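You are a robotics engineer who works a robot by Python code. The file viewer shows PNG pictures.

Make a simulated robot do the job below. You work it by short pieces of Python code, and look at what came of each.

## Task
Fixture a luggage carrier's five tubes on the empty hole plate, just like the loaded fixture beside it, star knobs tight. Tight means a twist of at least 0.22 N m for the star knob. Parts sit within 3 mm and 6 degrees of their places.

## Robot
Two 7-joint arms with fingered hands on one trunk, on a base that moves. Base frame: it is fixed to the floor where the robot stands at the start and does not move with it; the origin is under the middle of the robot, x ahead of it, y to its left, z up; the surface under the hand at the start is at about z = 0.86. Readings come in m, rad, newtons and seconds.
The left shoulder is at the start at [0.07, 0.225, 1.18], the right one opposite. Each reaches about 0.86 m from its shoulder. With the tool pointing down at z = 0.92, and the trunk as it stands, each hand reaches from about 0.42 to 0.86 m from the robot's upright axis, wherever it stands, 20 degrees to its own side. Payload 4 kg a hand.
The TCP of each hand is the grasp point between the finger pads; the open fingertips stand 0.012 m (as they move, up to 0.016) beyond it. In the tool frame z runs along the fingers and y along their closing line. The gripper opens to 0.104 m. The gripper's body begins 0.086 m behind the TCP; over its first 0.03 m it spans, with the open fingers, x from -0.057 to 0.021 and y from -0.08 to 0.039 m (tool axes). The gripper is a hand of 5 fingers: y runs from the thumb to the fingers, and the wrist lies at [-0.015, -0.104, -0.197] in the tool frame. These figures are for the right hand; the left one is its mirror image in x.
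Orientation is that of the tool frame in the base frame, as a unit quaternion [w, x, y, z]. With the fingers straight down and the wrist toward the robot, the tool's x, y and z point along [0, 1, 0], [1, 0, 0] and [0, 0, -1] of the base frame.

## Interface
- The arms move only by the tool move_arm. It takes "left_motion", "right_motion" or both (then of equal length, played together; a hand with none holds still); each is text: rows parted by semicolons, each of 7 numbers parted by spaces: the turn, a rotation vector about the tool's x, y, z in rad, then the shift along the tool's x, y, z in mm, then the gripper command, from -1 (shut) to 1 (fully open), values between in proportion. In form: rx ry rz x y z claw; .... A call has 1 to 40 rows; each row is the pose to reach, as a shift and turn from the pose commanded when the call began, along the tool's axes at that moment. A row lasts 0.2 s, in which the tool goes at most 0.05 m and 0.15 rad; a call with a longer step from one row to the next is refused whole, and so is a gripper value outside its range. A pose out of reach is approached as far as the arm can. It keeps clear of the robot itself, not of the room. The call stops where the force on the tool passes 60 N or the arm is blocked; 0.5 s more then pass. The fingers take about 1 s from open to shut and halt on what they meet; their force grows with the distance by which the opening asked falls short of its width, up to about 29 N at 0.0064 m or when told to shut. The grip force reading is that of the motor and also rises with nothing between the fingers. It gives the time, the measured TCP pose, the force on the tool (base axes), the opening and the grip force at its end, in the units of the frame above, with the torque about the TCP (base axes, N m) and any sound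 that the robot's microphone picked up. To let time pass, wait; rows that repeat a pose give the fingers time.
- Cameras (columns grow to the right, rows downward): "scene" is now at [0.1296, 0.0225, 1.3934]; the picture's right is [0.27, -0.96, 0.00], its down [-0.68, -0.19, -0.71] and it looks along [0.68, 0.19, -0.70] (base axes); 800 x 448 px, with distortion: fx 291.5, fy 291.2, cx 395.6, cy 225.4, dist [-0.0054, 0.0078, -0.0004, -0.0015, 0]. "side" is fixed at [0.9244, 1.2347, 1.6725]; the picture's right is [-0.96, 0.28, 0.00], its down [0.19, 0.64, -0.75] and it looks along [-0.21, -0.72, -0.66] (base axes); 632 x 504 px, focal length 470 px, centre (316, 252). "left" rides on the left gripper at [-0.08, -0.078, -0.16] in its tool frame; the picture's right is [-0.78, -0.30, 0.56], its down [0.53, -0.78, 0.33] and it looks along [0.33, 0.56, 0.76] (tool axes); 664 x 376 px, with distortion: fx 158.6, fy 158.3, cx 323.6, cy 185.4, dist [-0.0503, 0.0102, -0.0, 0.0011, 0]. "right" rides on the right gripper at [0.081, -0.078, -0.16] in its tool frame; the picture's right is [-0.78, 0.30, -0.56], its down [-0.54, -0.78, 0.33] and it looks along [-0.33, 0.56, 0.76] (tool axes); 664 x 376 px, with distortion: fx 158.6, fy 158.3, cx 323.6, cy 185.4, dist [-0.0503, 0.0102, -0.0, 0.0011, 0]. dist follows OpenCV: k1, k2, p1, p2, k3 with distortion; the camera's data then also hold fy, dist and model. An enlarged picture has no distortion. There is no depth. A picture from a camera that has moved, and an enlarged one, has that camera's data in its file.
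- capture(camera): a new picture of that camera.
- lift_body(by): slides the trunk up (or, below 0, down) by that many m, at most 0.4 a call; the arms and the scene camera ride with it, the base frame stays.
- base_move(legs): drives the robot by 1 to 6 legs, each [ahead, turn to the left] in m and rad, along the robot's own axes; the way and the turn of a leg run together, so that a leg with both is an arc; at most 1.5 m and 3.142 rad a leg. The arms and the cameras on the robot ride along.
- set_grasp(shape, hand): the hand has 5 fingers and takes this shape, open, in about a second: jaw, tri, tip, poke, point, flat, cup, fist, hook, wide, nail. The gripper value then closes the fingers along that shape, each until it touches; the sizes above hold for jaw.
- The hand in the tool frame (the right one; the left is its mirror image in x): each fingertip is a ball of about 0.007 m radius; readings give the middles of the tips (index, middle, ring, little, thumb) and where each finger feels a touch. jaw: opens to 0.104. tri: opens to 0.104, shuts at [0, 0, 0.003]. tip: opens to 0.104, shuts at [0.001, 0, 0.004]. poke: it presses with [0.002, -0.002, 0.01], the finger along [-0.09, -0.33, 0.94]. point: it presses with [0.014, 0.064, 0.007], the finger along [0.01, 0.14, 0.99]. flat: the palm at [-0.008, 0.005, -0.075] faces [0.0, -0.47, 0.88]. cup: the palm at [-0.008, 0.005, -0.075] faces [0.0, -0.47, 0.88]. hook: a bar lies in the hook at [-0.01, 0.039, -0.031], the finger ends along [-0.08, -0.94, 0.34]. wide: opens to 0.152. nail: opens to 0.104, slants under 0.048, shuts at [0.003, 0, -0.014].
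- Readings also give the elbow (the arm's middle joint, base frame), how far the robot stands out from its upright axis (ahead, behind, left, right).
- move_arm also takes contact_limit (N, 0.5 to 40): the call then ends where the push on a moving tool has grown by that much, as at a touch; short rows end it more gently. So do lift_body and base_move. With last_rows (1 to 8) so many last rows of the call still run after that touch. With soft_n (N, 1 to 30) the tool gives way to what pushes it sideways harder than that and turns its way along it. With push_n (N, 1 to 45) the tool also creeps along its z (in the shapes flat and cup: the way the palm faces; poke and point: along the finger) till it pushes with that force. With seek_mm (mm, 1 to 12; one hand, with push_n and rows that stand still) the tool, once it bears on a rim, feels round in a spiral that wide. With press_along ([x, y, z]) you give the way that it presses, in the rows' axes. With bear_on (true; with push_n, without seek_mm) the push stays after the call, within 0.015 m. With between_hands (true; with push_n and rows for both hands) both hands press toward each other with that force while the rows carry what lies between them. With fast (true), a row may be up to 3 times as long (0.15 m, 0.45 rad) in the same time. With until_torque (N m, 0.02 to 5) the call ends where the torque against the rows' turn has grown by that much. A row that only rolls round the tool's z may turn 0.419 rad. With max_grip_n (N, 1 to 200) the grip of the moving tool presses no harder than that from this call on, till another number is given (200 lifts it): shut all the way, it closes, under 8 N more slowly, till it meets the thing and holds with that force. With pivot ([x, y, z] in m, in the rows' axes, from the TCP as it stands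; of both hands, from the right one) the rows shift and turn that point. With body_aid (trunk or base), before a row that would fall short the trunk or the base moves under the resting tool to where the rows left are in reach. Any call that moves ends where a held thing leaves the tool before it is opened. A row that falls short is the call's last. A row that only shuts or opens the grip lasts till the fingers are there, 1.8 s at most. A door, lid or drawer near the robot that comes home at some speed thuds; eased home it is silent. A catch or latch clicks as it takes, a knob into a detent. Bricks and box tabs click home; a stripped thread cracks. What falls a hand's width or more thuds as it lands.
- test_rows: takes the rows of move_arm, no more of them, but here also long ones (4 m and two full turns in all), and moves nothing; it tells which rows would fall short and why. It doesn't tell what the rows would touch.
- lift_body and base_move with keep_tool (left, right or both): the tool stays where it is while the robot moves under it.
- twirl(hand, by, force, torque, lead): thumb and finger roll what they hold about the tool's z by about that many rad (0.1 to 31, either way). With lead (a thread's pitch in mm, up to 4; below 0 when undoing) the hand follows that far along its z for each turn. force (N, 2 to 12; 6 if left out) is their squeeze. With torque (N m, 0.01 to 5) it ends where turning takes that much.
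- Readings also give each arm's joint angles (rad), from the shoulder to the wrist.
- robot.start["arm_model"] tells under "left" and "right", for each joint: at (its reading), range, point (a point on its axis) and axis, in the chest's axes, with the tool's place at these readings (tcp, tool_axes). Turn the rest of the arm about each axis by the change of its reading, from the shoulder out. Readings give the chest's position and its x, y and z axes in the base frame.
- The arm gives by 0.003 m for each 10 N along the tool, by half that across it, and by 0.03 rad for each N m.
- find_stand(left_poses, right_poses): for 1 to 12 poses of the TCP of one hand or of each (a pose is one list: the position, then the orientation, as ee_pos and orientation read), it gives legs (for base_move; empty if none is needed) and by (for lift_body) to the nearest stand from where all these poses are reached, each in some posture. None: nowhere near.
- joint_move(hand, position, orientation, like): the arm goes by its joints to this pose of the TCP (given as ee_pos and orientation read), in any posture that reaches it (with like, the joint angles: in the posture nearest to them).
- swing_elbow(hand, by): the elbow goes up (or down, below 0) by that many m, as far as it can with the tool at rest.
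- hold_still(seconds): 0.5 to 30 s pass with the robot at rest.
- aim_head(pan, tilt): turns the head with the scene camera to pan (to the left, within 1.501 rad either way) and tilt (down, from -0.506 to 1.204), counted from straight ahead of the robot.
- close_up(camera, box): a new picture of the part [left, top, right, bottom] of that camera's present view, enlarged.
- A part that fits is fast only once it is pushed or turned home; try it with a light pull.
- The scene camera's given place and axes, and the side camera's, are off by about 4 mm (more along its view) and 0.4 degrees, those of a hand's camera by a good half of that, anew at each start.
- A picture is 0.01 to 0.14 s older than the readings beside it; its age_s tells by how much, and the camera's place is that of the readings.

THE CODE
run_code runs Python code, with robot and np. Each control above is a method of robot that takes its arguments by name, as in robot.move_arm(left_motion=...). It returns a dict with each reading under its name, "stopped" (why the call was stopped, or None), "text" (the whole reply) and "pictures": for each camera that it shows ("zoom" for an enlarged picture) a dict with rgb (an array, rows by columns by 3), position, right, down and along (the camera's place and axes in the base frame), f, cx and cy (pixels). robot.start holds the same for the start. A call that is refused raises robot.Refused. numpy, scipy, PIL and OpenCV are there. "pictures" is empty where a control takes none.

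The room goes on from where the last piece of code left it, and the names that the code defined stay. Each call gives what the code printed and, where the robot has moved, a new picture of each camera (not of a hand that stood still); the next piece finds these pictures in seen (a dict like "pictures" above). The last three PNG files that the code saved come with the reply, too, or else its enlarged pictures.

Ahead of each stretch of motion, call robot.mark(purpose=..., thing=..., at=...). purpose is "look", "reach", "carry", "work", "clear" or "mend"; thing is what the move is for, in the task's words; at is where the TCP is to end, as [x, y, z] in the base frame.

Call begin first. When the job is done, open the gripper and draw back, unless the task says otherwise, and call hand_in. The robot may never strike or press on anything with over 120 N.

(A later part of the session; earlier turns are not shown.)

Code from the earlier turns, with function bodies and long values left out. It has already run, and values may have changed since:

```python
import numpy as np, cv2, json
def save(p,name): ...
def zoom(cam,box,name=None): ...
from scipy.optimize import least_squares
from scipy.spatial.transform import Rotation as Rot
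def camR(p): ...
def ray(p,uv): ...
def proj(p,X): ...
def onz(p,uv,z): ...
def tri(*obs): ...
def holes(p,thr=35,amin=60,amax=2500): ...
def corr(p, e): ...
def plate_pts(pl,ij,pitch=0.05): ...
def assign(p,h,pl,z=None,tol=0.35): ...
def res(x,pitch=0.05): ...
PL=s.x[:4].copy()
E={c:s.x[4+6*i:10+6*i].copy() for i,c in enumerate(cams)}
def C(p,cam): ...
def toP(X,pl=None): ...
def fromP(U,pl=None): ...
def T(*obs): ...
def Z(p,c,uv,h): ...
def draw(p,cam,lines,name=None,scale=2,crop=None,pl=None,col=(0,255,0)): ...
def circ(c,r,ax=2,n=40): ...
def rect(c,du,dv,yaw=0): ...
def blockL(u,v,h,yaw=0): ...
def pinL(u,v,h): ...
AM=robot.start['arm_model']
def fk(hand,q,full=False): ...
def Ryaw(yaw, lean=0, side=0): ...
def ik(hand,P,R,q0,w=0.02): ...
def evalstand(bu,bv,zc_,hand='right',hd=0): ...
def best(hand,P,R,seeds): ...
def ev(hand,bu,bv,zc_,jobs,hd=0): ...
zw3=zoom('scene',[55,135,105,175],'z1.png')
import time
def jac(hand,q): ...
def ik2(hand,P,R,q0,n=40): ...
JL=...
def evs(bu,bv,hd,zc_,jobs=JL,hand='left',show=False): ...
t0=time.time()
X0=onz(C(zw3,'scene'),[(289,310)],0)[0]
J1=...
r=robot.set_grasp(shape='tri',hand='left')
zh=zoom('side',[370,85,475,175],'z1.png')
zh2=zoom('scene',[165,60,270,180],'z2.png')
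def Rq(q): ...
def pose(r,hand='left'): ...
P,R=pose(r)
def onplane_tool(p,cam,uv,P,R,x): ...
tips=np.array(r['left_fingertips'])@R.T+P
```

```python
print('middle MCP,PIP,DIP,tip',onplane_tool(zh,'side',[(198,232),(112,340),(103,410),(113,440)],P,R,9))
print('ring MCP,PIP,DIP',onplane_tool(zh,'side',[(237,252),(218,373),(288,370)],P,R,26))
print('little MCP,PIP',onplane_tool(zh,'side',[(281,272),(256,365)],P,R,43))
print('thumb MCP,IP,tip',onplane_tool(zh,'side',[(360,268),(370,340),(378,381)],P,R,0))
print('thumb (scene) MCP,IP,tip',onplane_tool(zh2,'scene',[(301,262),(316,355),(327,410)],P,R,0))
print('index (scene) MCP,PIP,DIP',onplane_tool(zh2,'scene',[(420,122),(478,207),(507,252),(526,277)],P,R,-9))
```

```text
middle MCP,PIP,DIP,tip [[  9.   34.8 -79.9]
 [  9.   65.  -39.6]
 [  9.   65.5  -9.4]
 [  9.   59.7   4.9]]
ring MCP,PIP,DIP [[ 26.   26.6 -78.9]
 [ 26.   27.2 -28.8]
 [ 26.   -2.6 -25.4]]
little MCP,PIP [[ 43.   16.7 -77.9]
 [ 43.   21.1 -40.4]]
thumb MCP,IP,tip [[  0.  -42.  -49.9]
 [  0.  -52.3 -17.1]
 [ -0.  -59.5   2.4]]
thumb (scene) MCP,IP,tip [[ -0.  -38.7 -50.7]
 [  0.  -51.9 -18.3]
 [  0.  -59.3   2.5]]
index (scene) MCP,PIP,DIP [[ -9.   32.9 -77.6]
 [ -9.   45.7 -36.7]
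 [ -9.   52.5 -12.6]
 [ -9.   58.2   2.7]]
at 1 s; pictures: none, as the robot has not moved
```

```python
from scipy.spatial.transform import Slerp
ST=dict(r)   # latest readings
def upd(r):
    global ST
    ST=dict(r);return r
def g_of(w): return float(np.clip(2*w/103-1,-1,1)) if w>0 else -1.0
def RP(yaw,lean=0,side=0): return Ryaw(PL[3]+np.radians(yaw),np.radians(lean),np.radians(side))
def here(hand='left'):
    P,R=pose(ST,hand);U=toP(P)[0]
    yaw=np.degrees(np.arctan2(R[1,1],R[0,1])-PL[3])
    tilt=Rot.from_matrix(RP(yaw).T@R).as_rotvec()
    return U,yaw,np.degrees(tilt)
def rep(r=None,hand='left'):
    r=ST if r is None else r
    U,y,t=here(hand);c,s_=np.cos(PL[3]),np.sin(PL[3]);F=np.array(r[hand+'_force']);M=np.array(r[hand+'_moment'])
    Q=np.array([[c,s_,0],[-s_,c,0],[0,0,1]])
    print(f"t={r['clock']} stop={r['stopped']} U={U.round(1)} yaw={y:.1f} tilt={t[:2].round(1)} F={(Q@F).round(1)} M={(Q@M).round(2)} open={r[hand+'_opening']*1000:.1f} grip={r[hand+'_grasp_force']}")
    print('   tips',(np.array(r[hand+'_fingertips'])[[0,1,4]]*1000).round(1).tolist(),'q',r[hand+'_joint angles'],'chest z',r['chest position'][2])
    known=('clock','left_ee','left_or','left_force:','left_mom','left_open','left_grasp','left_shape','left_fingertips','left_joint','left_elbow','right_','trunk','robot x','stands','chest','head')
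    for l in r['text'].split('\n'):
        if not l.startswith(known): print('   >',l)
def dense(W,rad):
    # W: n x 3 waypoints (mm); rounded corners; returns points and a waypoint parameter
    W=np.array(W,float);n=len(W);pts=[W[0]];par=[0.]
    rad=np.broadcast_to(rad,(max(n-2,0),))
    def line(a,b,pa,pb):
        m=max(2,int(np.linalg.norm(b-a)/0.5))
        for t in np.linspace(0,1,m)[1:]: pts.append(a+(b-a)*t);par.append(pa+(pb-pa)*t)
    cur=W[0];cp=0.
    for i in range(1,n-1):
        l1=np.linalg.norm(W[i]-W[i-1]);l2=np.linalg.norm(W[i+1]-W[i])
        r1=min(rad[i-1],l1*(0.999 if i==1 else 0.5));r2=min(rad[i-1],l2*(0.999 if i==n-2 else 0.5))
        a=W[i]+(W[i-1]-W[i])*r1/l1;b=W[i]+(W[i+1]-W[i])*r2/l2
        pa=i-r1/l1;pb=i+r2/l2
        line(cur,a,cp,pa)
        for t in np.linspace(0,1,60)[1:]:
            pts.append((1-t)**2*a+2*t*(1-t)*W[i]+t*t*b);par.append(pa+(pb-pa)*t)
        cur=b;cp=pb
    line(cur,W[-1],cp,n-1.)
    return np.array(pts),np.array(par)
def plan(wps,rad=35,vmax=44,acc=14,v0=6,v1=4,hand='left',g0=None,n=None,wmax=0.135):
    # wps: list of (U mm in plate frame, R or None, opening mm or None); start is the measured pose
    P0,R0=pose(ST,hand);W=[toP(P0)[0]];Rs=[R0];Gs=[GR[hand] if g0 is None else g0]
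    for U,R,w in wps:
        W.append(np.array(U,float));Rs.append(Rs[-1] if R is None else R);Gs.append(Gs[-1] if w is None else g_of(w))
    pts,par=dense(W,rad)
    sl=Slerp(np.arange(len(W)),Rot.from_matrix(Rs));RR=sl(np.clip(par,0,len(W)-1))
    ds=np.linalg.norm(np.diff(pts,axis=0),axis=1)+1e-6;da=(RR[1:]*RR[:-1].inv()).magnitude()
    ds=np.maximum(ds,da*20)
    vl=np.minimum(vmax,wmax*ds/np.maximum(da,1e-9));v=np.r_[v0,np.minimum(vl[:-1],vl[1:]),v1]
    v[0]=min(v[0],vl[0]);v[-1]=min(v[-1],vl[-1])
    for i in range(1,len(v)):v[i]=min(v[i],np.sqrt(v[i-1]**2+2*acc*ds[i-1]))
    for i in range(len(v)-2,-1,-1):v[i]=min(v[i],np.sqrt(v[i+1]**2+2*acc*ds[i]))
    t=np.r_[0,np.cumsum(ds/((v[1:]+v[:-1])/2))];N=max(1,int(np.ceil(t[-1]))) if n is None else n
    tt=np.linspace(0,t[-1],N+1)[1:];pp=np.interp(tt,t,par)
    X=np.array([np.interp(tt,t,pts[:,k]) for k in range(3)]).T
    Rk=sl(np.clip(pp,0,len(W)-1)).as_matrix();G=np.interp(pp,np.arange(len(W)),Gs)
    return [(fromP(x)[0],Rr,g) for x,Rr,g in zip(X,Rk,G)]
def rows(path,hand='left'):
    P0,R0=pose(ST,hand);o=[]
    for P,R,g in path:
        rv=Rot.from_matrix(R0.T@R).as_rotvec();d=R0.T@(P-P0)*1000
        o.append(' '.join(f'{x:.4f}' for x in rv)+' '+' '.join(f'{x:.2f}' for x in d)+f' {g:.3f}')
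    return '; '.join(o)
GR={'left':1.0,'right':1.0}
def run(path,rpath=None,quiet=False,**kw):
    a=dict(left_motion=rows(path))
    if rpath is not None:a['right_motion']=rows(rpath,'right')
    r=upd(robot.move_arm(**a,**kw));GR['left']=path[-1][2]
    if not quiet:rep()
    return r
def test(path,hand='left'):
    print(robot.test_rows(**{hand+'_motion':rows(path,hand)})['text'])
print(here(),here('right'))
pa=plan([((25,-275,120),RP(0),34),((25,-275,21),None,None)],rad=70)
pr=plan([(toP([0.42,-0.42,1.17])[0],None,None)],hand='right',n=len(pa))
print(len(pa),np.array([toP(p[0])[0] for p in pa]).round())
test(pa);test(pr,'right')
J2=[('e',-85,-275,6,90),('e',-30,-275,6,90),('e',-85,-335,6,90),('e',-85,-395,6,90),('e',-85,-335,100,90),('e',-50,50,18,90),('e',-50,-50,18,90),('e',-50,-50,100,90)]
evs(-580,-487,8.8,1.18,J2,show=True);
```

```text
(array([-187.2381,  -19.1212,  250.8849]), np.float64(8.789118310282884), array([0., 0., 0.])) (array([   3.5396, -474.2147,  314.3849]), np.float64(8.708077657801416), array([ 0.0809, -0.081 , -0.0001]))
13 [[-180.  -28.  246.]
 [-165.  -46.  237.]
 [-143.  -73.  223.]
 [-118. -103.  208.]
 [ -92. -133.  192.]
 [ -67. -164.  177.]
 [ -42. -194.  161.]
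 [ -17. -224.  146.]
 [   6. -252.  125.]
 [  21. -270.   90.]
 [  25. -275.   54.]
 [  25. -275.   31.]
 [  25. -275.   21.]]
every row is in reach
left fingertips at the last pose, as now bent (base frame): [[0.686, 0.099, 0.907], [0.69, 0.116, 0.906], [0.627, 0.142, 0.962], [0.627, 0.154, 0.966], [0.572, 0.126, 0.908]]
every row is in reach
right fingertips at the last pose, as now bent (base frame): [[0.479, -0.414, 1.167], [0.48, -0.431, 1.166], [0.48, -0.448, 1.17], [0.478, -0.463, 1.189], [0.362, -0.42, 1.168]]
e           -85 -275  90 err   0.0 0.000 margin 0.24 [ 1.69  0.29 -2.    1.62  1.41 -1.77  2.73]
e           -30 -275  90 err   0.0 0.000 margin 0.23 [ 1.62  0.22 -1.93  1.36  1.33 -1.78  2.55]
e           -85 -335  90 err   0.0 0.000 margin 0.22 [ 1.71  0.12 -2.02  1.53  1.51 -1.75  2.79]
e           -85 -395  90 err   0.0 0.000 margin 0.19 [ 1.7  -0.05 -2.02  1.4   1.58 -1.76  2.81]
e           -85 -335  90 err   0.0 0.000 margin 0.28 [ 2.    0.09 -2.09  1.56  1.76 -1.73  2.71]
e           -50   50  90 err   0.0 0.000 margin 0.35 [ 1.4   0.89 -1.53  1.34  0.87 -1.66  1.89]
e           -50  -50  90 err   0.0 0.000 margin 0.26 [ 1.51  0.77 -1.72  1.5   1.01 -1.75  2.15]
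e           -50  -50  90 err   0.0 0.000 margin 0.22 [ 1.78  0.76 -1.86  1.52  1.19 -1.79  2.12]
at 1 s; pictures: scene, side
```

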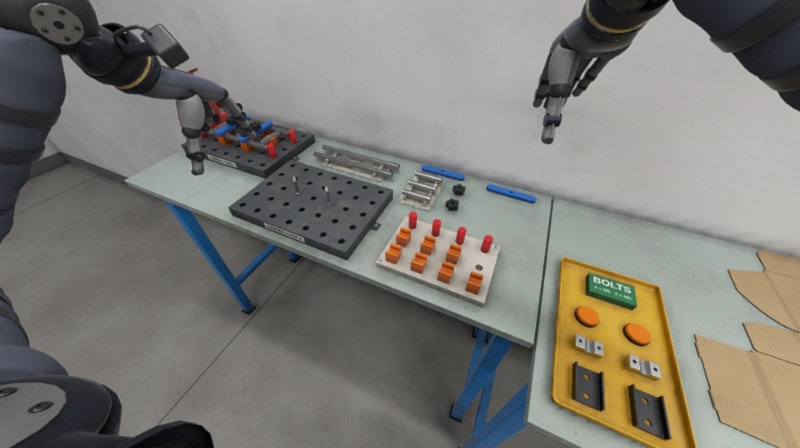

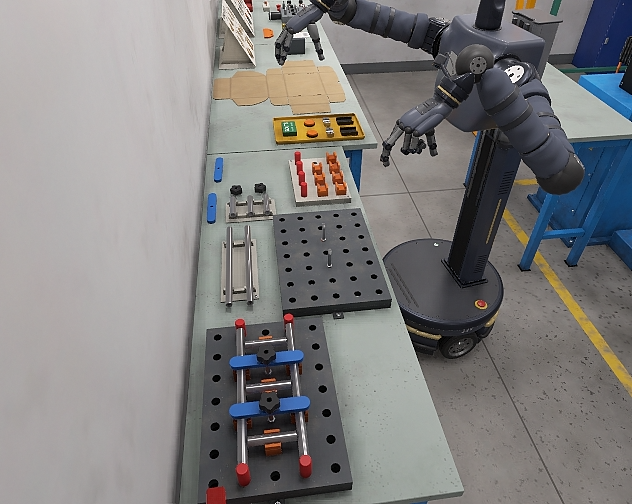

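```python
robot.mark(purpose='reach',thing='stop pin',at=fromP([25,-275,21])[0].tolist())
pa=plan([((25,-275,130),RP(0),34),((25,-275,21),None,None)],rad=65,acc=11)
pr=plan([(toP([0.42,-0.42,1.17])[0],None,None)],hand='right',n=len(pa))
r=run(pa,pr)
def zat(cam,U,half,name=None):
    # enlarged picture round a plate-frame point; half = half width in mm
    p=robot.capture(camera=cam)['pictures'][cam];q=C(p,cam);X=fromP(U)[0]
    uv=proj(q,X)[0];H,W=p['rgb'].shape[:2]
    d=max((X-q['position'])@q['along'],0.05);hw=half/1000*p['f']/d;hh=hw*H/W
    x0=np.clip(uv[0]-hw,0,W-2*hw);y0=np.clip(uv[1]-hh,0,H-2*hh)
    return zoom(cam,[int(round(x0)),int(round(y0)),int(round(x0+2*hw)),int(round(y0+2*hh))],name)
def tipsL(r=None,rad=7):
    r=ST if r is None else r
    P,R=pose(r);return toP(np.array(r['left_fingertips'])@R.T+P)
def ballL(p,cam,U,rad=7):
    q=C(p,cam);d=toP(q['position'])[0]-U;d/=np.linalg.norm(d);a=np.cross(d,[0.1,0.2,1]);a/=np.linalg.norm(a);b=np.cross(d,a)
    t=np.linspace(0,2*np.pi,30)[:,None];return U+rad*(np.cos(t)*a+np.sin(t)*b)
def look(U,L=[],camsl=('scene','side','left'),half=60,tips=True,scale=1):
    o={}
    for i,c in enumerate(camsl):
        z=zat(c,U,half);o[c]=z
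        draw(z,c,L+([ballL(z,c,t) for t in tipsL()[[0,1,4]]] if tips else []),f'z{i+1}.png',scale=scale)
    return o
o=look((25,-275,20),pinL(25,-275,-12))
```

```text
t=4.2 stop=None U=[  25.7 -274.8   20.2] yaw=0.2 tilt=[0.  0.2] F=[ 0.4 -0.3 -0.1] M=[-0.02  0.02  0.  ] open=33.6 grip=0.1
   tips [[-7.8, 23.8, 3.6], [8.7, 24.1, 3.7], [-0.4, -24.3, 2.2]] q [0.955, 0.471, -0.901, 1.614, 0.6, -1.398, 0.674] chest z 1.1807
   > left joints allow a turn about the tool's z of: [1.92, -2.269]
   > right joints allow a turn about the tool's z of: [0.698, -0.175]
at 4 s; pictures: scene, right, left, side, z1.png, z2.png, z3.png
```

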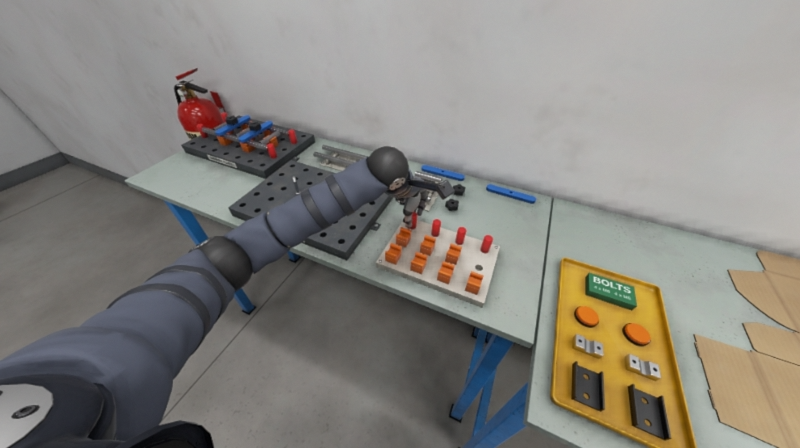

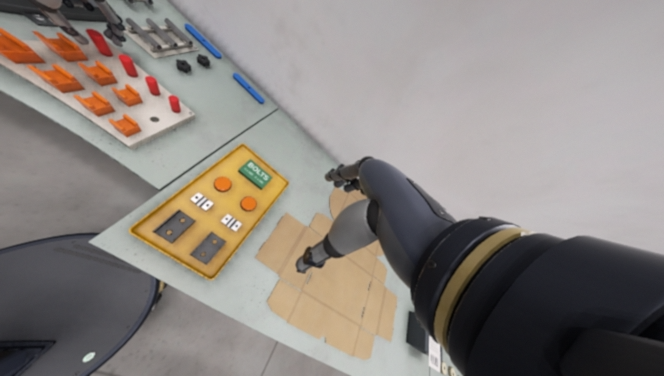

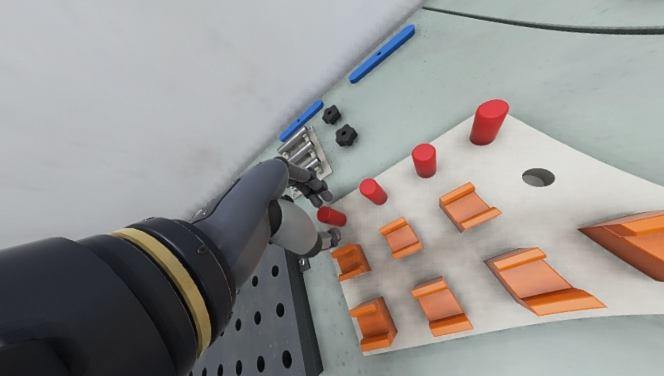

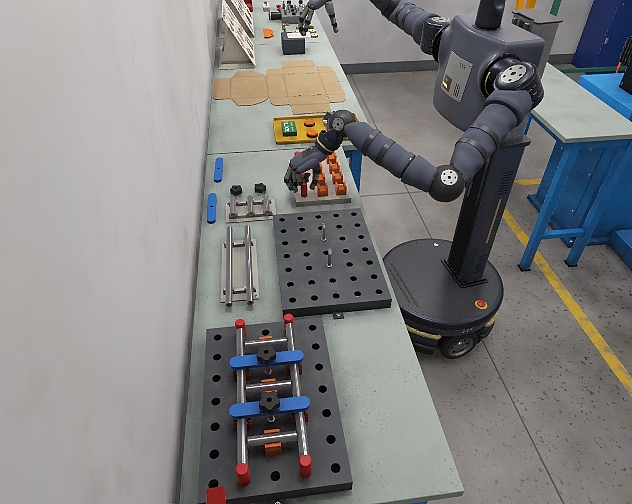

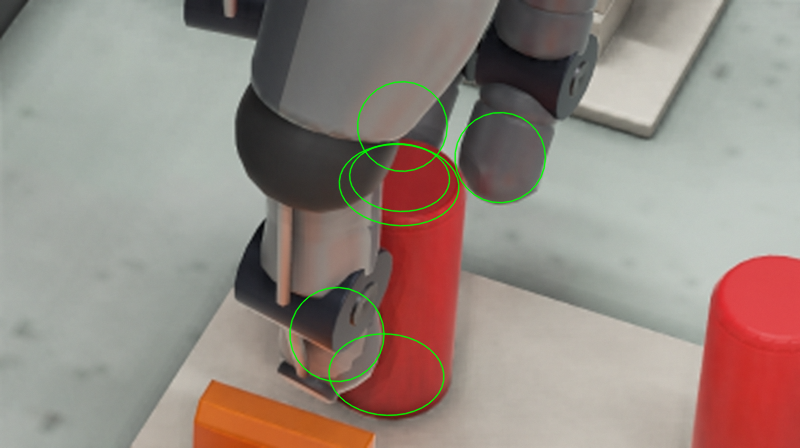

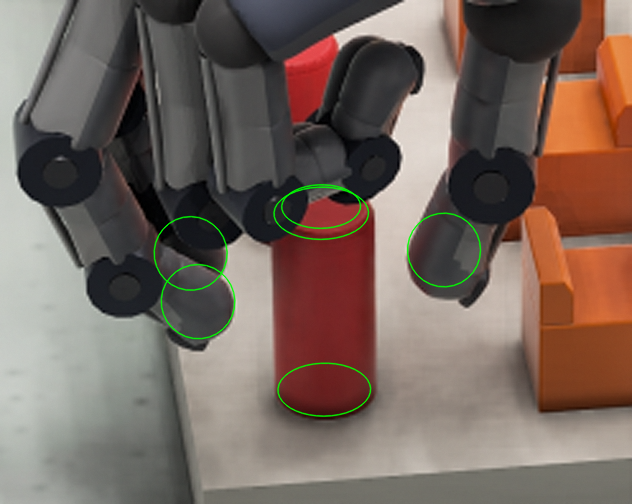

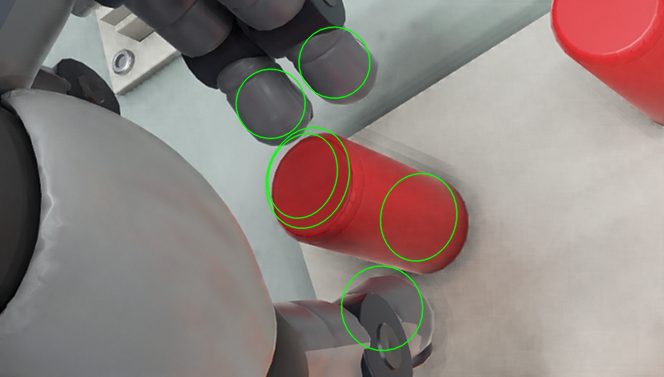

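```python
def grip(force=18,shift=(0,0,0)):
    U,_,_=here();P,R=pose(ST)
    return run([(fromP(U+np.array(shift))[0],R,-1.0)],max_grip_n=force)
grip(18)
Ug=here()[0]
robot.mark(purpose='carry',thing='stop pin',at=fromP([50,-150,32])[0].tolist())
p=plan([((Ug[0],Ug[1],100),None,None),((50,-150,100),None,None),((50,-150,60),None,None)],rad=[40,32],acc=11)
r=run(p)
U,_,_=here()
o=look((50,-150,25),pinL(U[0],U[1],U[2]-32.2)+[circ([50,-150,0],8.2)],half=55)
```

```text
t=5.9 stop=None U=[  26.1 -274.9   20.4] yaw=0.2 tilt=[0.  0.2] F=[ 0.1  1.  -0.1] M=[ 0.02 -0.04 -0.02] open=13.2 grip=14.4
   tips [[-8.8, 12.0, 4.4], [9.0, 10.2, 2.5], [-0.4, -14.9, 1.9]] q [0.955, 0.469, -0.899, 1.613, 0.602, -1.398, 0.674] chest z 1.1807
   > left_mean force: [0.08, 0.18, 0.07]
   > left_touch: [[-0.0063, 0.0091, 0.0046], [0.0054, 0.0053, 0.0044], -, -, [-0.0006, -0.0102, 0.0017]]
   > left joints allow a turn about the tool's z of: [1.92, -2.269]
t=8.2 stop=None U=[  48.7 -151.    59.3] yaw=0.2 tilt=[0.  0.2] F=[-1.  -0.1 -0.8] M=[-0.    0.01  0.01] open=11.2 grip=18.2
   tips [[-8.2, 11.7, 4.8], [9.8, 10.2, 2.7], [-0.3, -13.2, 2.7]] q [1.021, 0.623, -0.77, 1.457, 0.801, -1.33, 0.387] chest z 1.1806
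   > left_touch: [[-0.0062, 0.0092, 0.004], [0.0061, 0.0063, 0.0045], -, -, [-0.001, -0.0098, 0.0027]]
   > left joints allow a turn about the tool's z of: [1.396, -2.094]
at 8 s; pictures: scene, left, side, z1.png, z2.png, z3.png
```

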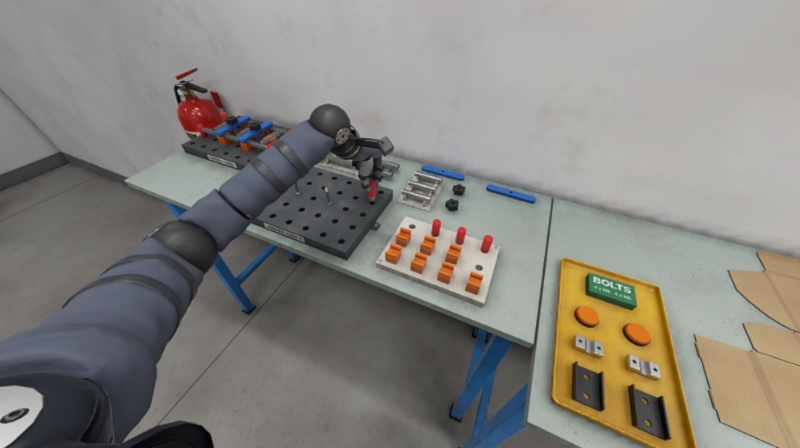

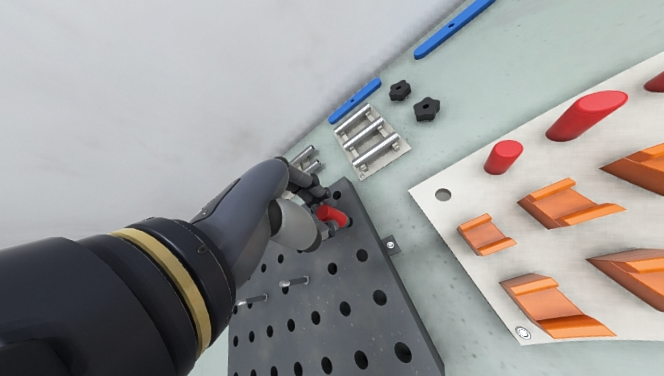

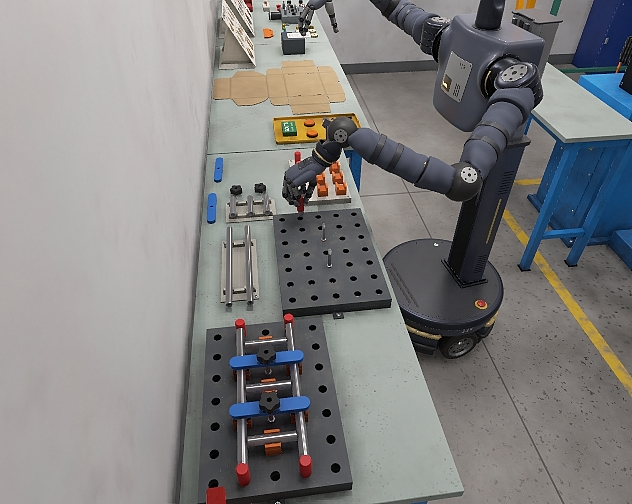

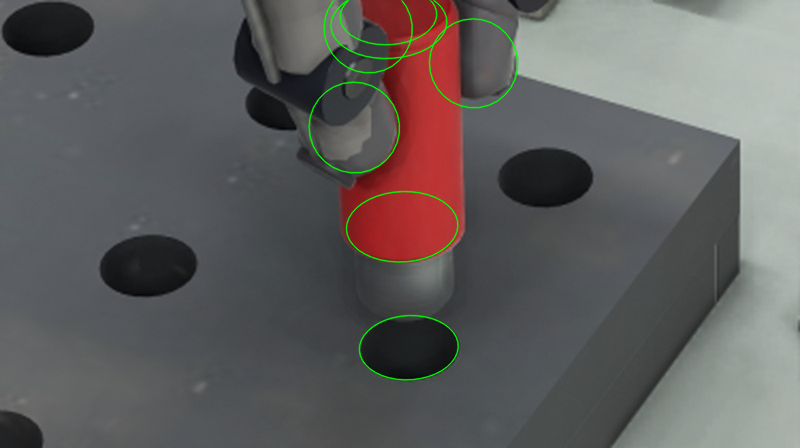

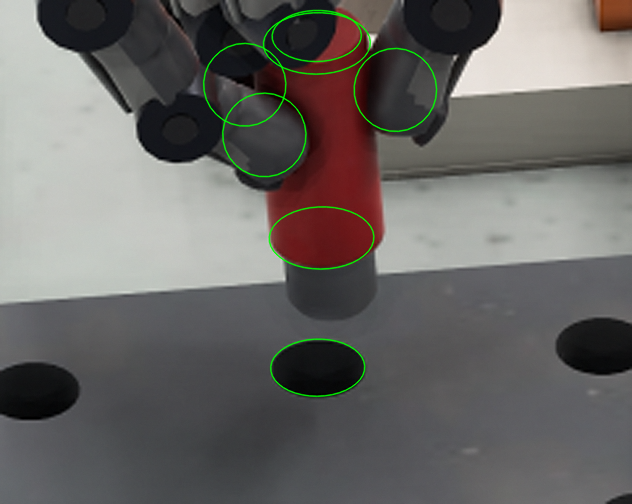

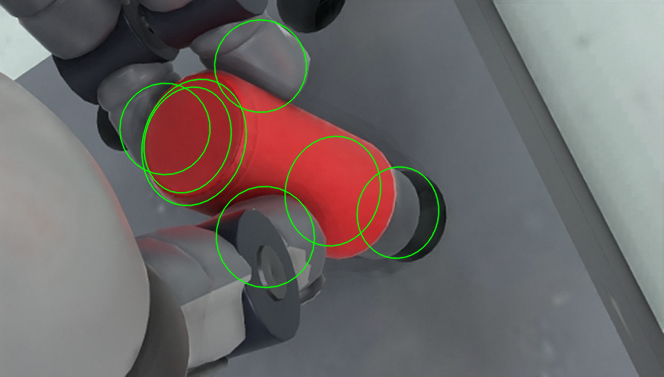

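```python
from scipy.ndimage import map_coordinates
def fit_plate_view(z,cam,thr=45):
    # holes seen in this picture -> grid indices and ellipse centres
    h=holes(z,thr,amin=40,amax=9000)
    if len(h)==0:return None,None
    return assign(C(z,cam),h,PL,tol=0.12)
zl3=zoom('left',[215,160,455,376])
ij,uv=fit_plate_view(zl3,'left',40)
print(np.c_[ij*50,toP(onz(C(zl3,'left'),uv,PL[2]))[:,:2]-ij*50].round(1))
LV=[(zl3,ij,uv)]
def chroma(rgb,kind):
    f=cv2.GaussianBlur(rgb.astype(np.float32),(0,0),0.7);s=f.sum(2)+40
    if kind=='blue': return (f[...,2]-f[...,0])/s
    return (f[...,0]-f[...,2])/s
def cyl_contour(cpos,c,Rm,r,z0,z1,n=10,caps=()):
    # silhouette points (plate mm) of a cylinder along Rm[:,2]
    a=Rm[:,2];d=cpos-c;d=d-a*(d@a);D=np.linalg.norm(d);d/=D;e=np.cross(a,d);th=np.arccos(r/D);pts=[];nr=[]
    for sg in (1,-1):
        nn=np.cos(th)*d+sg*np.sin(th)*e
        for zz in np.linspace(z0,z1,n):pts.append(c+a*zz+r*nn);nr.append(nn)
    for zz,rr,sg in caps:
        for t in np.linspace(-1.1,1.1,n):
            nn=sg*(np.cos(t)*d+np.sin(t)*e);pts.append(c+a*zz+rr*nn);nr.append(nn-sg*a*0.5)
    return np.array(pts),np.array(nr)
def edge_fit(views,contour,x0,prior,kind='red',ranges=(3,1.5,1.0),dbg=True):
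    x=np.array(x0,float);maps={c:chroma(z['rgb'],kind) for c,z in views.items()};Q={c:(z if z.get('cal') else C(z,c)) for c,z in views.items()}
    cp={c:toP(Q[c]['position'])[0] for c in Q}
    for rg in ranges:
        M={}
        for c in Q:
            pts,nr=contour(x,cp[c]);uv=proj(Q[c],fromP(pts));n2=proj(Q[c],fromP(pts+0.5*nr))-uv;n2/=np.linalg.norm(n2,axis=1,keepdims=True)
            sc=Q[c]['f']/((fromP(pts)-Q[c]['position'])@Q[c]['along']).mean()/1000
            tt=np.arange(-rg*sc-3,rg*sc+3.01,0.5);S_=uv[:,None,:]+tt[None,:,None]*n2[:,None,:]
            v=map_coordinates(maps[c],[S_[...,1],S_[...,0]],order=1,mode='nearest')
            g=v[:,:-6]-v[:,6:];k=g.argmax(1);tm=tt[3:-3];off=np.zeros(len(k))
            for i,kk in enumerate(k):
                a,b=max(kk-4,0),min(kk+5,g.shape[1]);w=np.maximum(g[i,a:b],0)**2+1e-12;off[i]=(w*tm[a:b]).sum()/w.sum()
            H,W=maps[c].shape
            ok=(g.max(1)>0.05)&(k>0)&(k<g.shape[1]-1)&(uv[:,0]>5)&(uv[:,0]<W-5)&(uv[:,1]>5)&(uv[:,1]<H-5)
            M[c]=(uv+off[:,None]*n2,n2,ok,sc)
        def f(x):
            o=[]
            for c,(m,n2,ok,sc) in M.items():
                pts,_=contour(x,cp[c]);o.append((((proj(Q[c],fromP(pts))-m)*n2).sum(1)/sc)[ok]/0.15)
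            return np.concatenate(o+[(x-x0)/prior])
        s=least_squares(f,x,loss='cauchy');x=s.x
    k=0;info={}
    for i,(c,(m,n2,ok,sc)) in enumerate(M.items()):
        e=np.abs(s.fun[k:k+ok.sum()])*0.15;k+=ok.sum();info[c]=(int((e<0.3).sum()),len(ok))
        if dbg:
            im=views[c]['rgb'].copy();pts,_=contour(x,cp[c])
            for p_ in proj(Q[c],fromP(pts)):cv2.circle(im,tuple(np.round(p_*16).astype(int).tolist()),24,(0,255,0),-1,cv2.LINE_AA,4)
            DBG[c]=im
    return x,info
DBG={}
def montage(ims,name='m.png',h=330):
    save(np.hstack([cv2.resize(i,(int(i.shape[1]*h/i.shape[0]),h),interpolation=cv2.INTER_AREA) for i in ims]),name)
def pin_contour(x,cp):
    Rm=Rot.from_rotvec(np.radians([x[3],x[4],0])).as_matrix()
    return cyl_contour(cp,x[:3],Rm,x[5],2,38,n=19,caps=[(0.6,x[5]-0.3,1),(41.0,x[5]-0.8,-1)])
x,info=edge_fit({c:o[c] for c in ('scene','side')},pin_contour,np.array([U[0],U[1],U[2]-32.2,0,0,10]),np.array([3,3,2,5,5,0.2]))
print(x,info);Rm=Rot.from_rotvec(np.radians([x[3],x[4],0])).as_matrix();print('tip',x[:3]-14*Rm[:,2])
montage([DBG['scene'],DBG['side']])
```

```text
[[-100.    -0.    -0.2   -1.9]
 [-100.   -50.    -0.3   -1.8]
 [-100.  -100.    -0.4   -1.6]
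 [-100.  -150.    -1.4   -1.2]
 [ -50.   150.    -0.7   -2.2]
 [ -50.   100.    -0.6   -2.3]
 [ -50.    50.    -0.6   -2.1]
 [ -50.    -0.    -0.5   -1.9]
 [ -50.   -50.    -0.5   -1.7]
 [  -0.   150.    -1.2   -2.4]
 [ -50.  -100.    -0.8   -1.4]
 [  50.    50.    -1.2   -1.8]
 [  -0.  -100.    -1.1   -1.4]
 [  50.    -0.    -1.4   -2. ]
 [ 100.  -150.    -1.8   -1.1]]
[  47.7652 -151.5448   27.1309   -0.2748    3.6161    9.8929] {'scene': (42, 76), 'side': (31, 76)}
tip [  46.8822 -151.6119   13.159 ]
at 8 s; pictures: m.png
```

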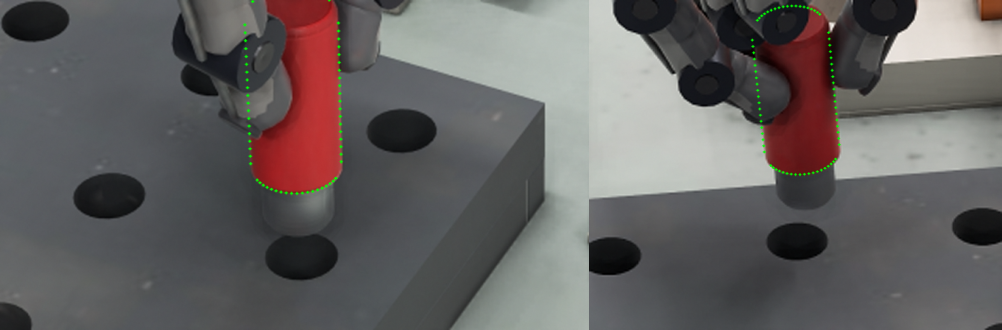

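```python
QP=Rot.from_rotvec([0,0,PL[3]]).as_matrix()
def tcp_for(c,Rm,c2,R2=np.eye(3)):
    # object now at (c,Rm), wanted at (c2,R2), plate frame -> TCP pose
    U,_,_=here();R=pose(ST)[1];D=R2@Rm.T
    return np.array(c2,float)+D@(U-c),QP@D@QP.T@R
def insert(c,Rm,uv,R2=np.eye(3),hmid=18,hend=-2.0,limit=10):
    U1,R1=tcp_for(c,Rm,[*uv,hmid],R2);U2,_=tcp_for(c,Rm,[*uv,hend],R2)
    p=plan([(U1,R1,None),(U2,None,None)],rad=2,vmax=5,v0=4,v1=3)
    print('seat TCP',(U2-[0,0,hend]).round(1))
    return run(p,contact_limit=limit)
r=insert(x[:3],Rm,(50,-150))
o=look((50,-150,15),pinL(50,-150,0),half=55,camsl=('scene','side'),tips=False)
```

```text
seat TCP [  48.9 -149.6   32.2]
t=9.8 stop=None U=[  49.4 -149.8   31. ] yaw=0.0 tilt=[-3.7 -0. ] F=[0.5 0.7 0.9] M=[0.03 0.02 0.  ] open=11.1 grip=17.8
   tips [[-8.3, 11.9, 4.2], [10.1, 9.5, 3.9], [1.2, -13.1, 1.5]] q [0.932, 0.648, -0.764, 1.496, 0.742, -1.211, 0.412] chest z 1.1807
   > left_touch: [[-0.0057, 0.0089, 0.0041], [0.0059, 0.0077, 0.0039], -, -, [-0.0004, -0.0101, 0.0031]]
   > left joints allow a turn about the tool's z of: [1.571, -2.269]
at 10 s; pictures: scene, left, side, z1.png, z2.png
```

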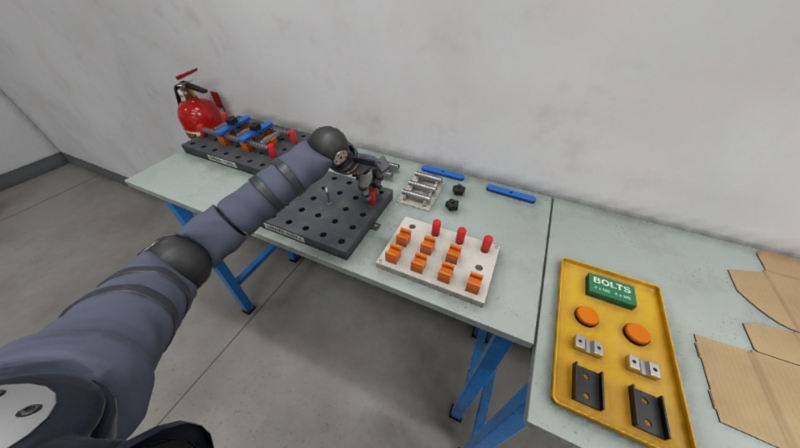

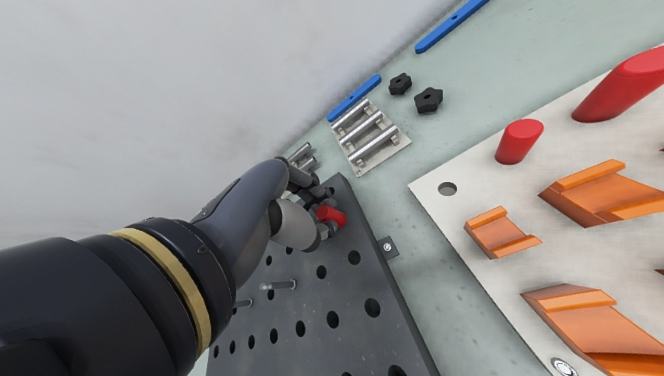

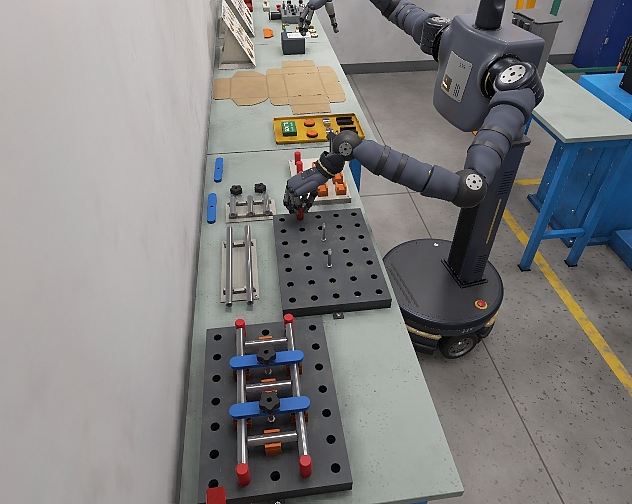

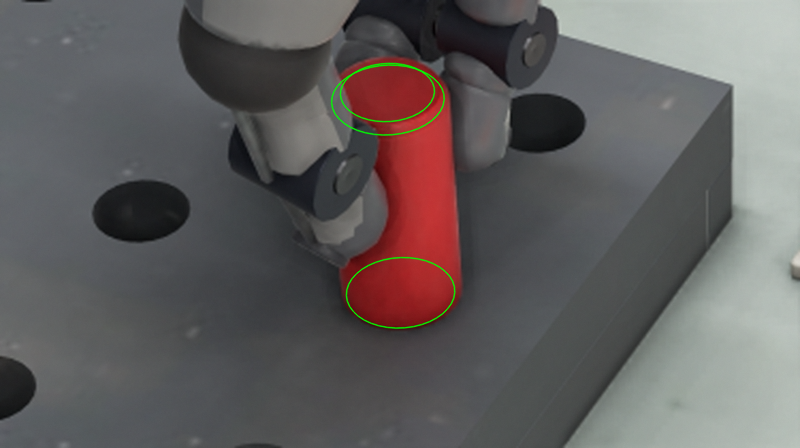

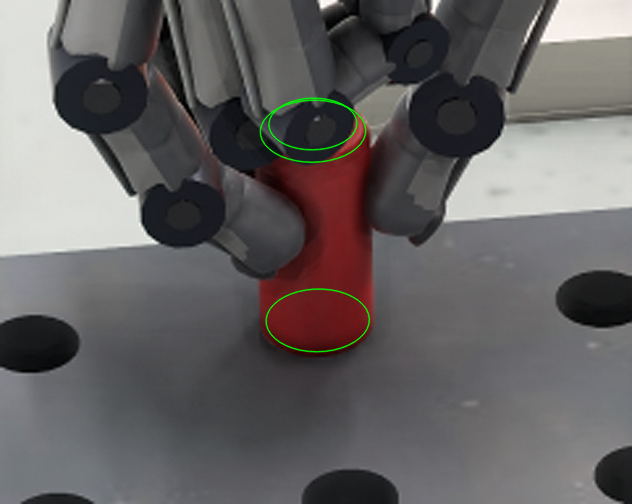

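```python
x,info=edge_fit(o,pin_contour,np.array([50,-150,0,0,0,10.]),np.array([3,3,2,5,5,0.2]));print('seated',x,info)
assert abs(x[2])<1.0
def release_and_go(w,thing,wps,rad,next_thing,at,up=None,**kw):
    U,_,_=here();P,R=pose(ST)
    robot.mark(purpose='clear',thing=thing,at=fromP(U)[0].tolist())
    run([(P,R,g_of(w))],quiet=True)
    robot.mark(purpose='reach',thing=next_thing,at=fromP(at)[0].tolist())
    return run(plan(wps,rad=rad,**kw))
U=here()[0]
release_and_go(32,'stop pin',[((U[0],U[1],85),None,None),((25,-335,85),RP(0),34),((25,-335,21),None,None)],[36,36],'stop pin',(25,-335,21),acc=11)
grip(14)
Ug=here()[0]
robot.mark(purpose='carry',thing='stop pin',at=fromP([50,150,32])[0].tolist())
p=plan([((Ug[0],Ug[1],110),None,None),((50.5,150.5,110),RP(0,2.5),None),((50.5,150.5,57),None,None)],rad=[45,42],acc=11)
r=run(p)
def fit_pin(camsl=('scene','side'),dz=32.2):
    U=here()[0];o={c:zat(c,U-[0,0,25],55) for c in camsl}
    x,info=edge_fit(o,pin_contour,np.array([U[0],U[1],U[2]-dz,0,0,9.9]),np.array([3,3,2,5,5,0.1]))
    Rm=Rot.from_rotvec(np.radians([x[3],x[4],0])).as_matrix();print(x.round(2),info,'tip',(x[:3]-14*Rm[:,2]).round(1))
    montage([DBG[c] for c in camsl]);return x,Rm,o
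x,Rm,o=fit_pin()
```

```text
seated [  49.7244 -150.3963   -0.7121   -2.8873    4.0931   10.0626] {'scene': (56, 76), 'side': (33, 76)}
t=13.8 stop=None U=[  24.7 -334.    18.8] yaw=0.2 tilt=[-0.1  0.4] F=[-0.6  0.4  0.1] M=[ 0.01 -0.04  0.01] open=33.0 grip=0.2
   tips [[-9.2, 23.8, 4.2], [8.8, 24.4, 3.7], [-0.3, -24.8, 2.7]] q [0.97, 0.339, -0.946, 1.592, 0.517, -1.457, 0.752] chest z 1.1805
   > left joints allow a turn about the tool's z of: [2.094, -1.047]
t=15.1 stop=None U=[  25.6 -335.4   19.7] yaw=0.2 tilt=[-0.1  0.4] F=[0.2 0.  0.6] M=[-0.02 -0.02 -0.01] open=13.9 grip=13.8
   tips [[-9.3, 11.2, 3.7], [8.5, 10.8, 3.8], [0.4, -18.4, 2.9]] q [0.97, 0.339, -0.944, 1.59, 0.518, -1.459, 0.752] chest z 1.1805
   > left_mean force: [-0.21, 0.01, 0.1]
   > left_touch: [[-0.006, 0.007, 0.0032], [0.0048, 0.0068, 0.0043], -, -, [-0.0002, -0.0125, 0.0028]]
   > left joints allow a turn about the tool's z of: [2.094, -1.047]
t=18.9 stop=None U=[ 51.7 149.7  66.1] yaw=-0.1 tilt=[-2.4 -0.1] F=[ 1.2  0.2 -0.7] M=[-0.01 -0.03  0.03] open=12.8 grip=14.1
   tips [[-9.3, 11.2, 3.7], [10.2, 9.7, 2.5], [-0.2, -16.0, 2.4]] q [1.487, 0.576, -0.557, 0.065, 1.093, -1.049, -0.836] chest z 1.1778
   > left_touch: [[-0.0059, 0.0083, 0.0046], [0.0063, 0.0074, 0.0039], -, -, [0.0008, -0.0097, 0.0024]]
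   > left hand out of reach, approached as far as the arm can: row 17 (row 17: joint 4 at its end (1 is at the shoulder); short by 0.01 m and 0.0 rad)
   > left joints allow a turn about the tool's z of: [0.0, 0.0]
[ 52.5  149.68  34.45  -2.41  -0.76   9.91] {'scene': (40, 76), 'side': (38, 76)} tip [ 52.7 149.1  20.5]
at 19 s; pictures: scene, left, side, m.png
```

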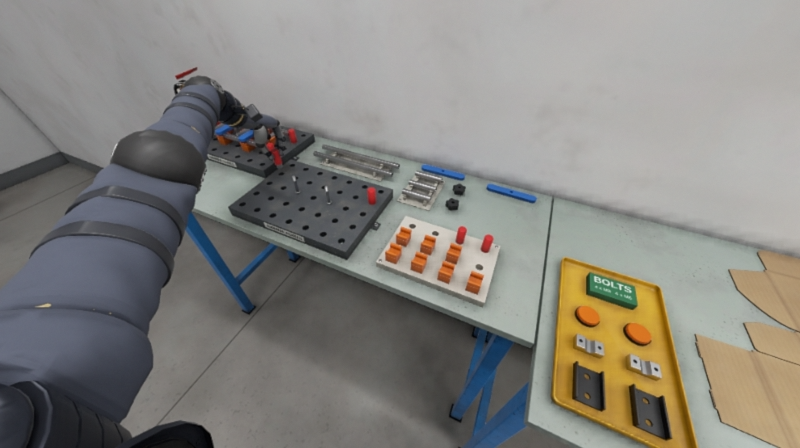

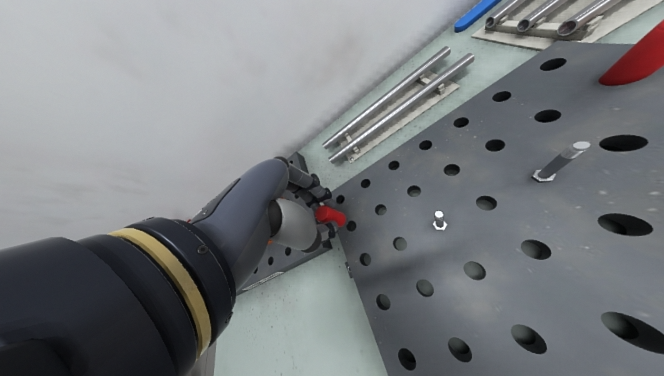

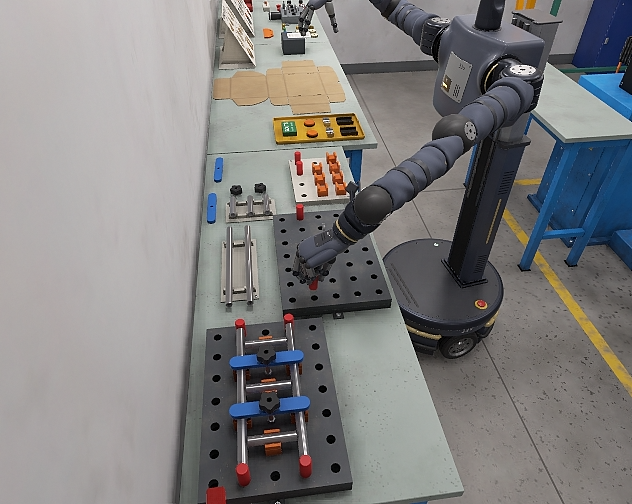

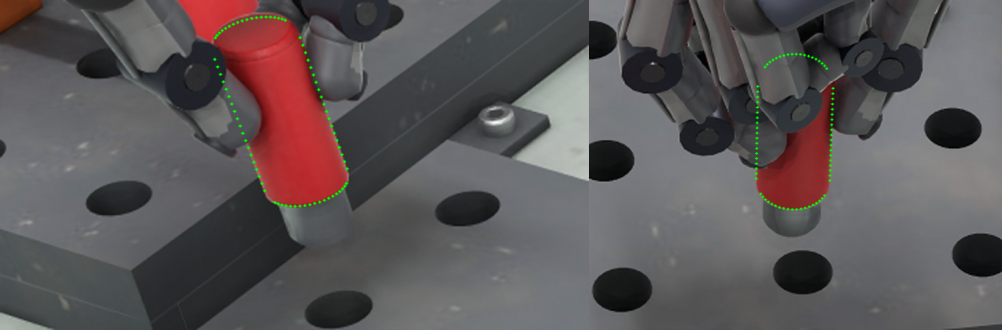

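```python
Rz=lambda a: Rot.from_rotvec([0,0,np.radians(a)]).as_matrix()
U1,R1=tcp_for(x[:3],Rm,[50,150,28],Rz(30))
p=plan([(U1,R1,None)],wmax=0.13)
test(p)
r=run(p)
x,Rm,o=fit_pin(dz=31.7)
def check_pin(u,v):
    o={c:zat(c,(u,v,20),55) for c in ('scene','side')}
    x,info=edge_fit(o,pin_contour,np.array([u,v,0,0,0,9.9]),np.array([3,3,2,5,5,0.1]));print('pin',x.round(2),info)
check_pin(50,-150)
```

```text
every row is in reach
left fingertips at the last pose, as now bent (base frame): [[0.733, 0.527, 0.945], [0.725, 0.544, 0.947], [0.706, 0.55, 1.016], [0.701, 0.56, 1.022], [0.705, 0.526, 0.947]]
t=20.5 stop=None U=[ 49.8 149.1  59.1] yaw=29.9 tilt=[-1.8  2.5] F=[ 0.1  0.4 -1.8] M=[-0.04 -0.02  0.  ] open=12.7 grip=14.3
   tips [[-9.3, 11.2, 3.7], [9.5, 11.1, 3.1], [0.8, -14.1, 2.1]] q [1.199, 0.726, -0.71, 0.75, 0.745, -1.094, 0.229] chest z 1.1801
   > left_touch: [[-0.0057, 0.0082, 0.0035], [0.0066, 0.0082, 0.0037], -, -, [0.0005, -0.01, 0.0018]]
   > left joints allow a turn about the tool's z of: [0.524, -0.873]
[ 50.48 150.89  27.26   3.08  -0.28   9.9 ] {'scene': (43, 76), 'side': (40, 76)} tip [ 50.6 151.6  13.3]
pin [  49.92 -150.02    0.45   -0.42    0.39    9.9 ] {'scene': (57, 76), 'side': (56, 76)}
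at 20 s; pictures: scene, left, side, m.png
```

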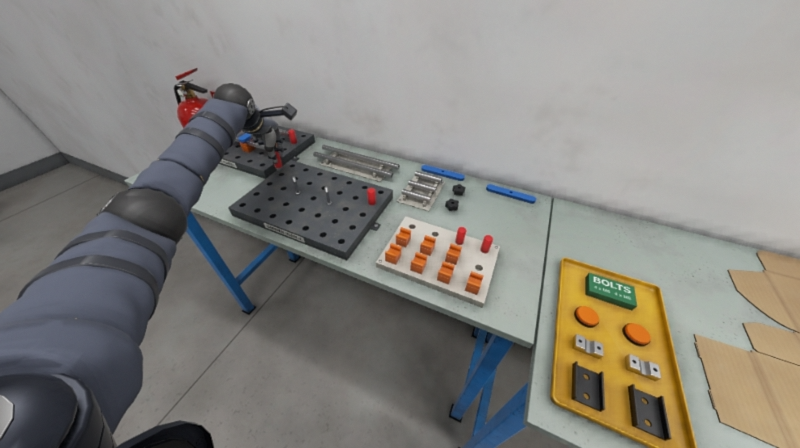

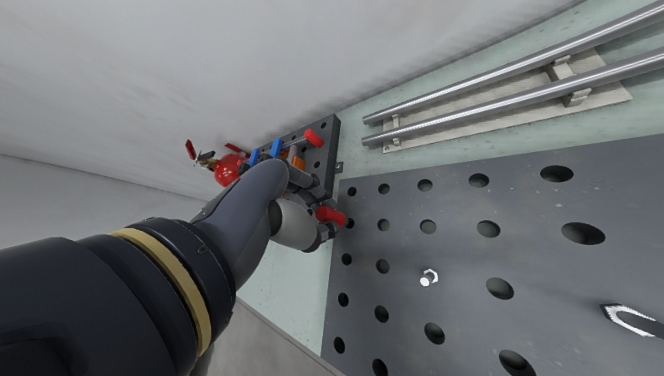

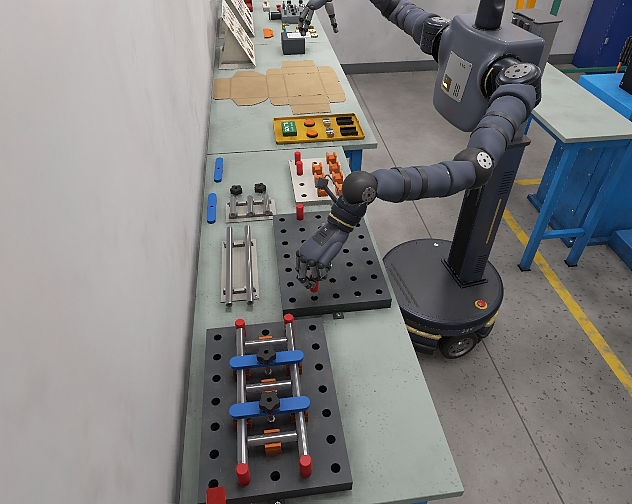

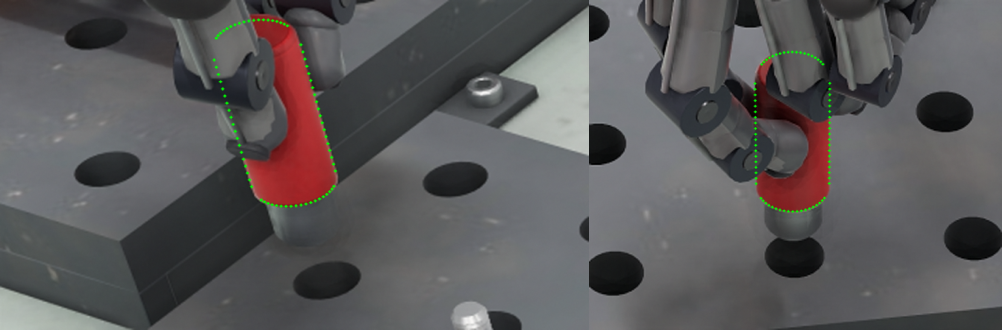

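```python
HOLES=[(50*i,50*j) for i in range(-2,3) for j in range(-3,4) if not(i==0 and abs(j)==1)]
FILLED={(50,-150)}
def cal_holes(z,cam,e0=None,rr=8.2,ranges=(3,1.5,0.8),prior=(0.003,0.01)):
    e0=(E[cam] if e0 is None else e0).copy();e=e0.copy()
    g=cv2.GaussianBlur(cv2.cvtColor(z['rgb'],cv2.COLOR_RGB2GRAY).astype(np.float32),(0,0),0.7);g=np.log(g+15);H,W=g.shape
    t=np.linspace(0,2*np.pi,20,endpoint=False);hs=np.array([h for h in HOLES if h not in FILLED],float)
    nr=np.tile(np.c_[np.cos(t),np.sin(t),0*t],(len(hs),1));pts=np.repeat(np.c_[hs,np.zeros(len(hs))],20,0)+rr*nr
    X=fromP(pts);X2=fromP(pts+nr)
    for rg in ranges:
        q=corr(z,e);front=((X-q['position'])@q['along'])>0.03
        uv=proj(q,X);d=proj(q,X2)-uv
        tg=proj(q,fromP(pts+np.c_[-nr[:,1],nr[:,0],nr[:,2]]*0.2))-uv;n2=np.c_[tg[:,1],-tg[:,0]];n2/=np.linalg.norm(n2,axis=1,keepdims=True);n2*=np.sign((n2*d).sum(1))[:,None]
        sc=np.abs((d*n2).sum(1));tt=np.linspace(-1,1,41)[None,:]*(rg*sc[:,None]+2)
        S_=uv[:,None,:]+tt[...,None]*n2[:,None,:]
        sm=lambda o:map_coordinates(g,[S_[...,1]+o*n2[:,1:2],S_[...,0]+o*n2[:,0:1]],order=1,mode='nearest')
        gr=sm(1)-sm(-1);k=gr.argmax(1);off=tt[np.arange(len(k)),k]
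        ok=front&(gr.max(1)>0.15)&(k>0)&(k<40)&(uv[:,0]>5)&(uv[:,0]<W-5)&(uv[:,1]>5)&(uv[:,1]<H-5)
        good=ok.reshape(-1,20).sum(1)>=13;ok&=np.repeat(good,20)
        m=uv+off[:,None]*n2
        def f(x):
            q=corr(z,x[:6]);return np.r_[(((proj(q,X[ok]+x[6]*(X2-X)[ok])-m[ok])*n2[ok]).sum(1))/0.5,(x[:3]-e0[:3])/prior[0],(x[3:6]-e0[3:])/prior[1],x[6]/0.3]
        s=least_squares(f,np.r_[e,0],loss='cauchy',x_scale=[.001]*6+[.1]);e=s.x[:6]
    return e,(int(good.sum()),float(np.median(np.abs(s.fun))*0.5),round(s.x[6],2))
def handview(U,half=45,box=(200,60,664,376)):
    zw_=zoom('left',list(box));e,inf=cal_holes(zw_,'left')
    z=zat('left',U,half);q=corr(z,e);q['cal']=True
    sh=toP(onz(q,proj(C(z,'left'),fromP([U[0],U[1],0])),PL[2]))[0]-[U[0],U[1],0]
    print('handcam',inf,'shift',sh.round(1),'e',(e[:3]*1000).round(1),np.degrees(e[3:]).round(2))
    return q,e
def fit_pin(camsl=('scene','side'),dz=32.2):
    U=here()[0];o={c:zat(c,U-[0,0,25],55) for c in camsl};o['left'],e=handview(U-[0,0,15])
    x,info=edge_fit(o,pin_contour,np.array([U[0],U[1],U[2]-dz,0,0,9.9]),np.array([3,3,2,5,5,0.1]))
    Rm=Rot.from_rotvec(np.radians([x[3],x[4],0])).as_matrix();print(x.round(2),info,'tip',(x[:3]-14*Rm[:,2]).round(1))
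    montage([DBG[c] for c in o],h=300);return x,Rm,o
x,Rm,o=fit_pin(dz=31.7)
```

```text
handcam (19, 0.20284848114933918, np.float64(-0.21)) shift [0.5 1.1 0. ] e [-1.1  1.4 -0.2] [0.43 0.01 0.2 ]
[ 50.23 150.43  27.37   0.85   0.66  10.08] {'scene': (42, 76), 'side': (32, 76), 'left': (58, 76)} tip [ 50.1 150.6  13.4]
at 20 s; pictures: m.png
```

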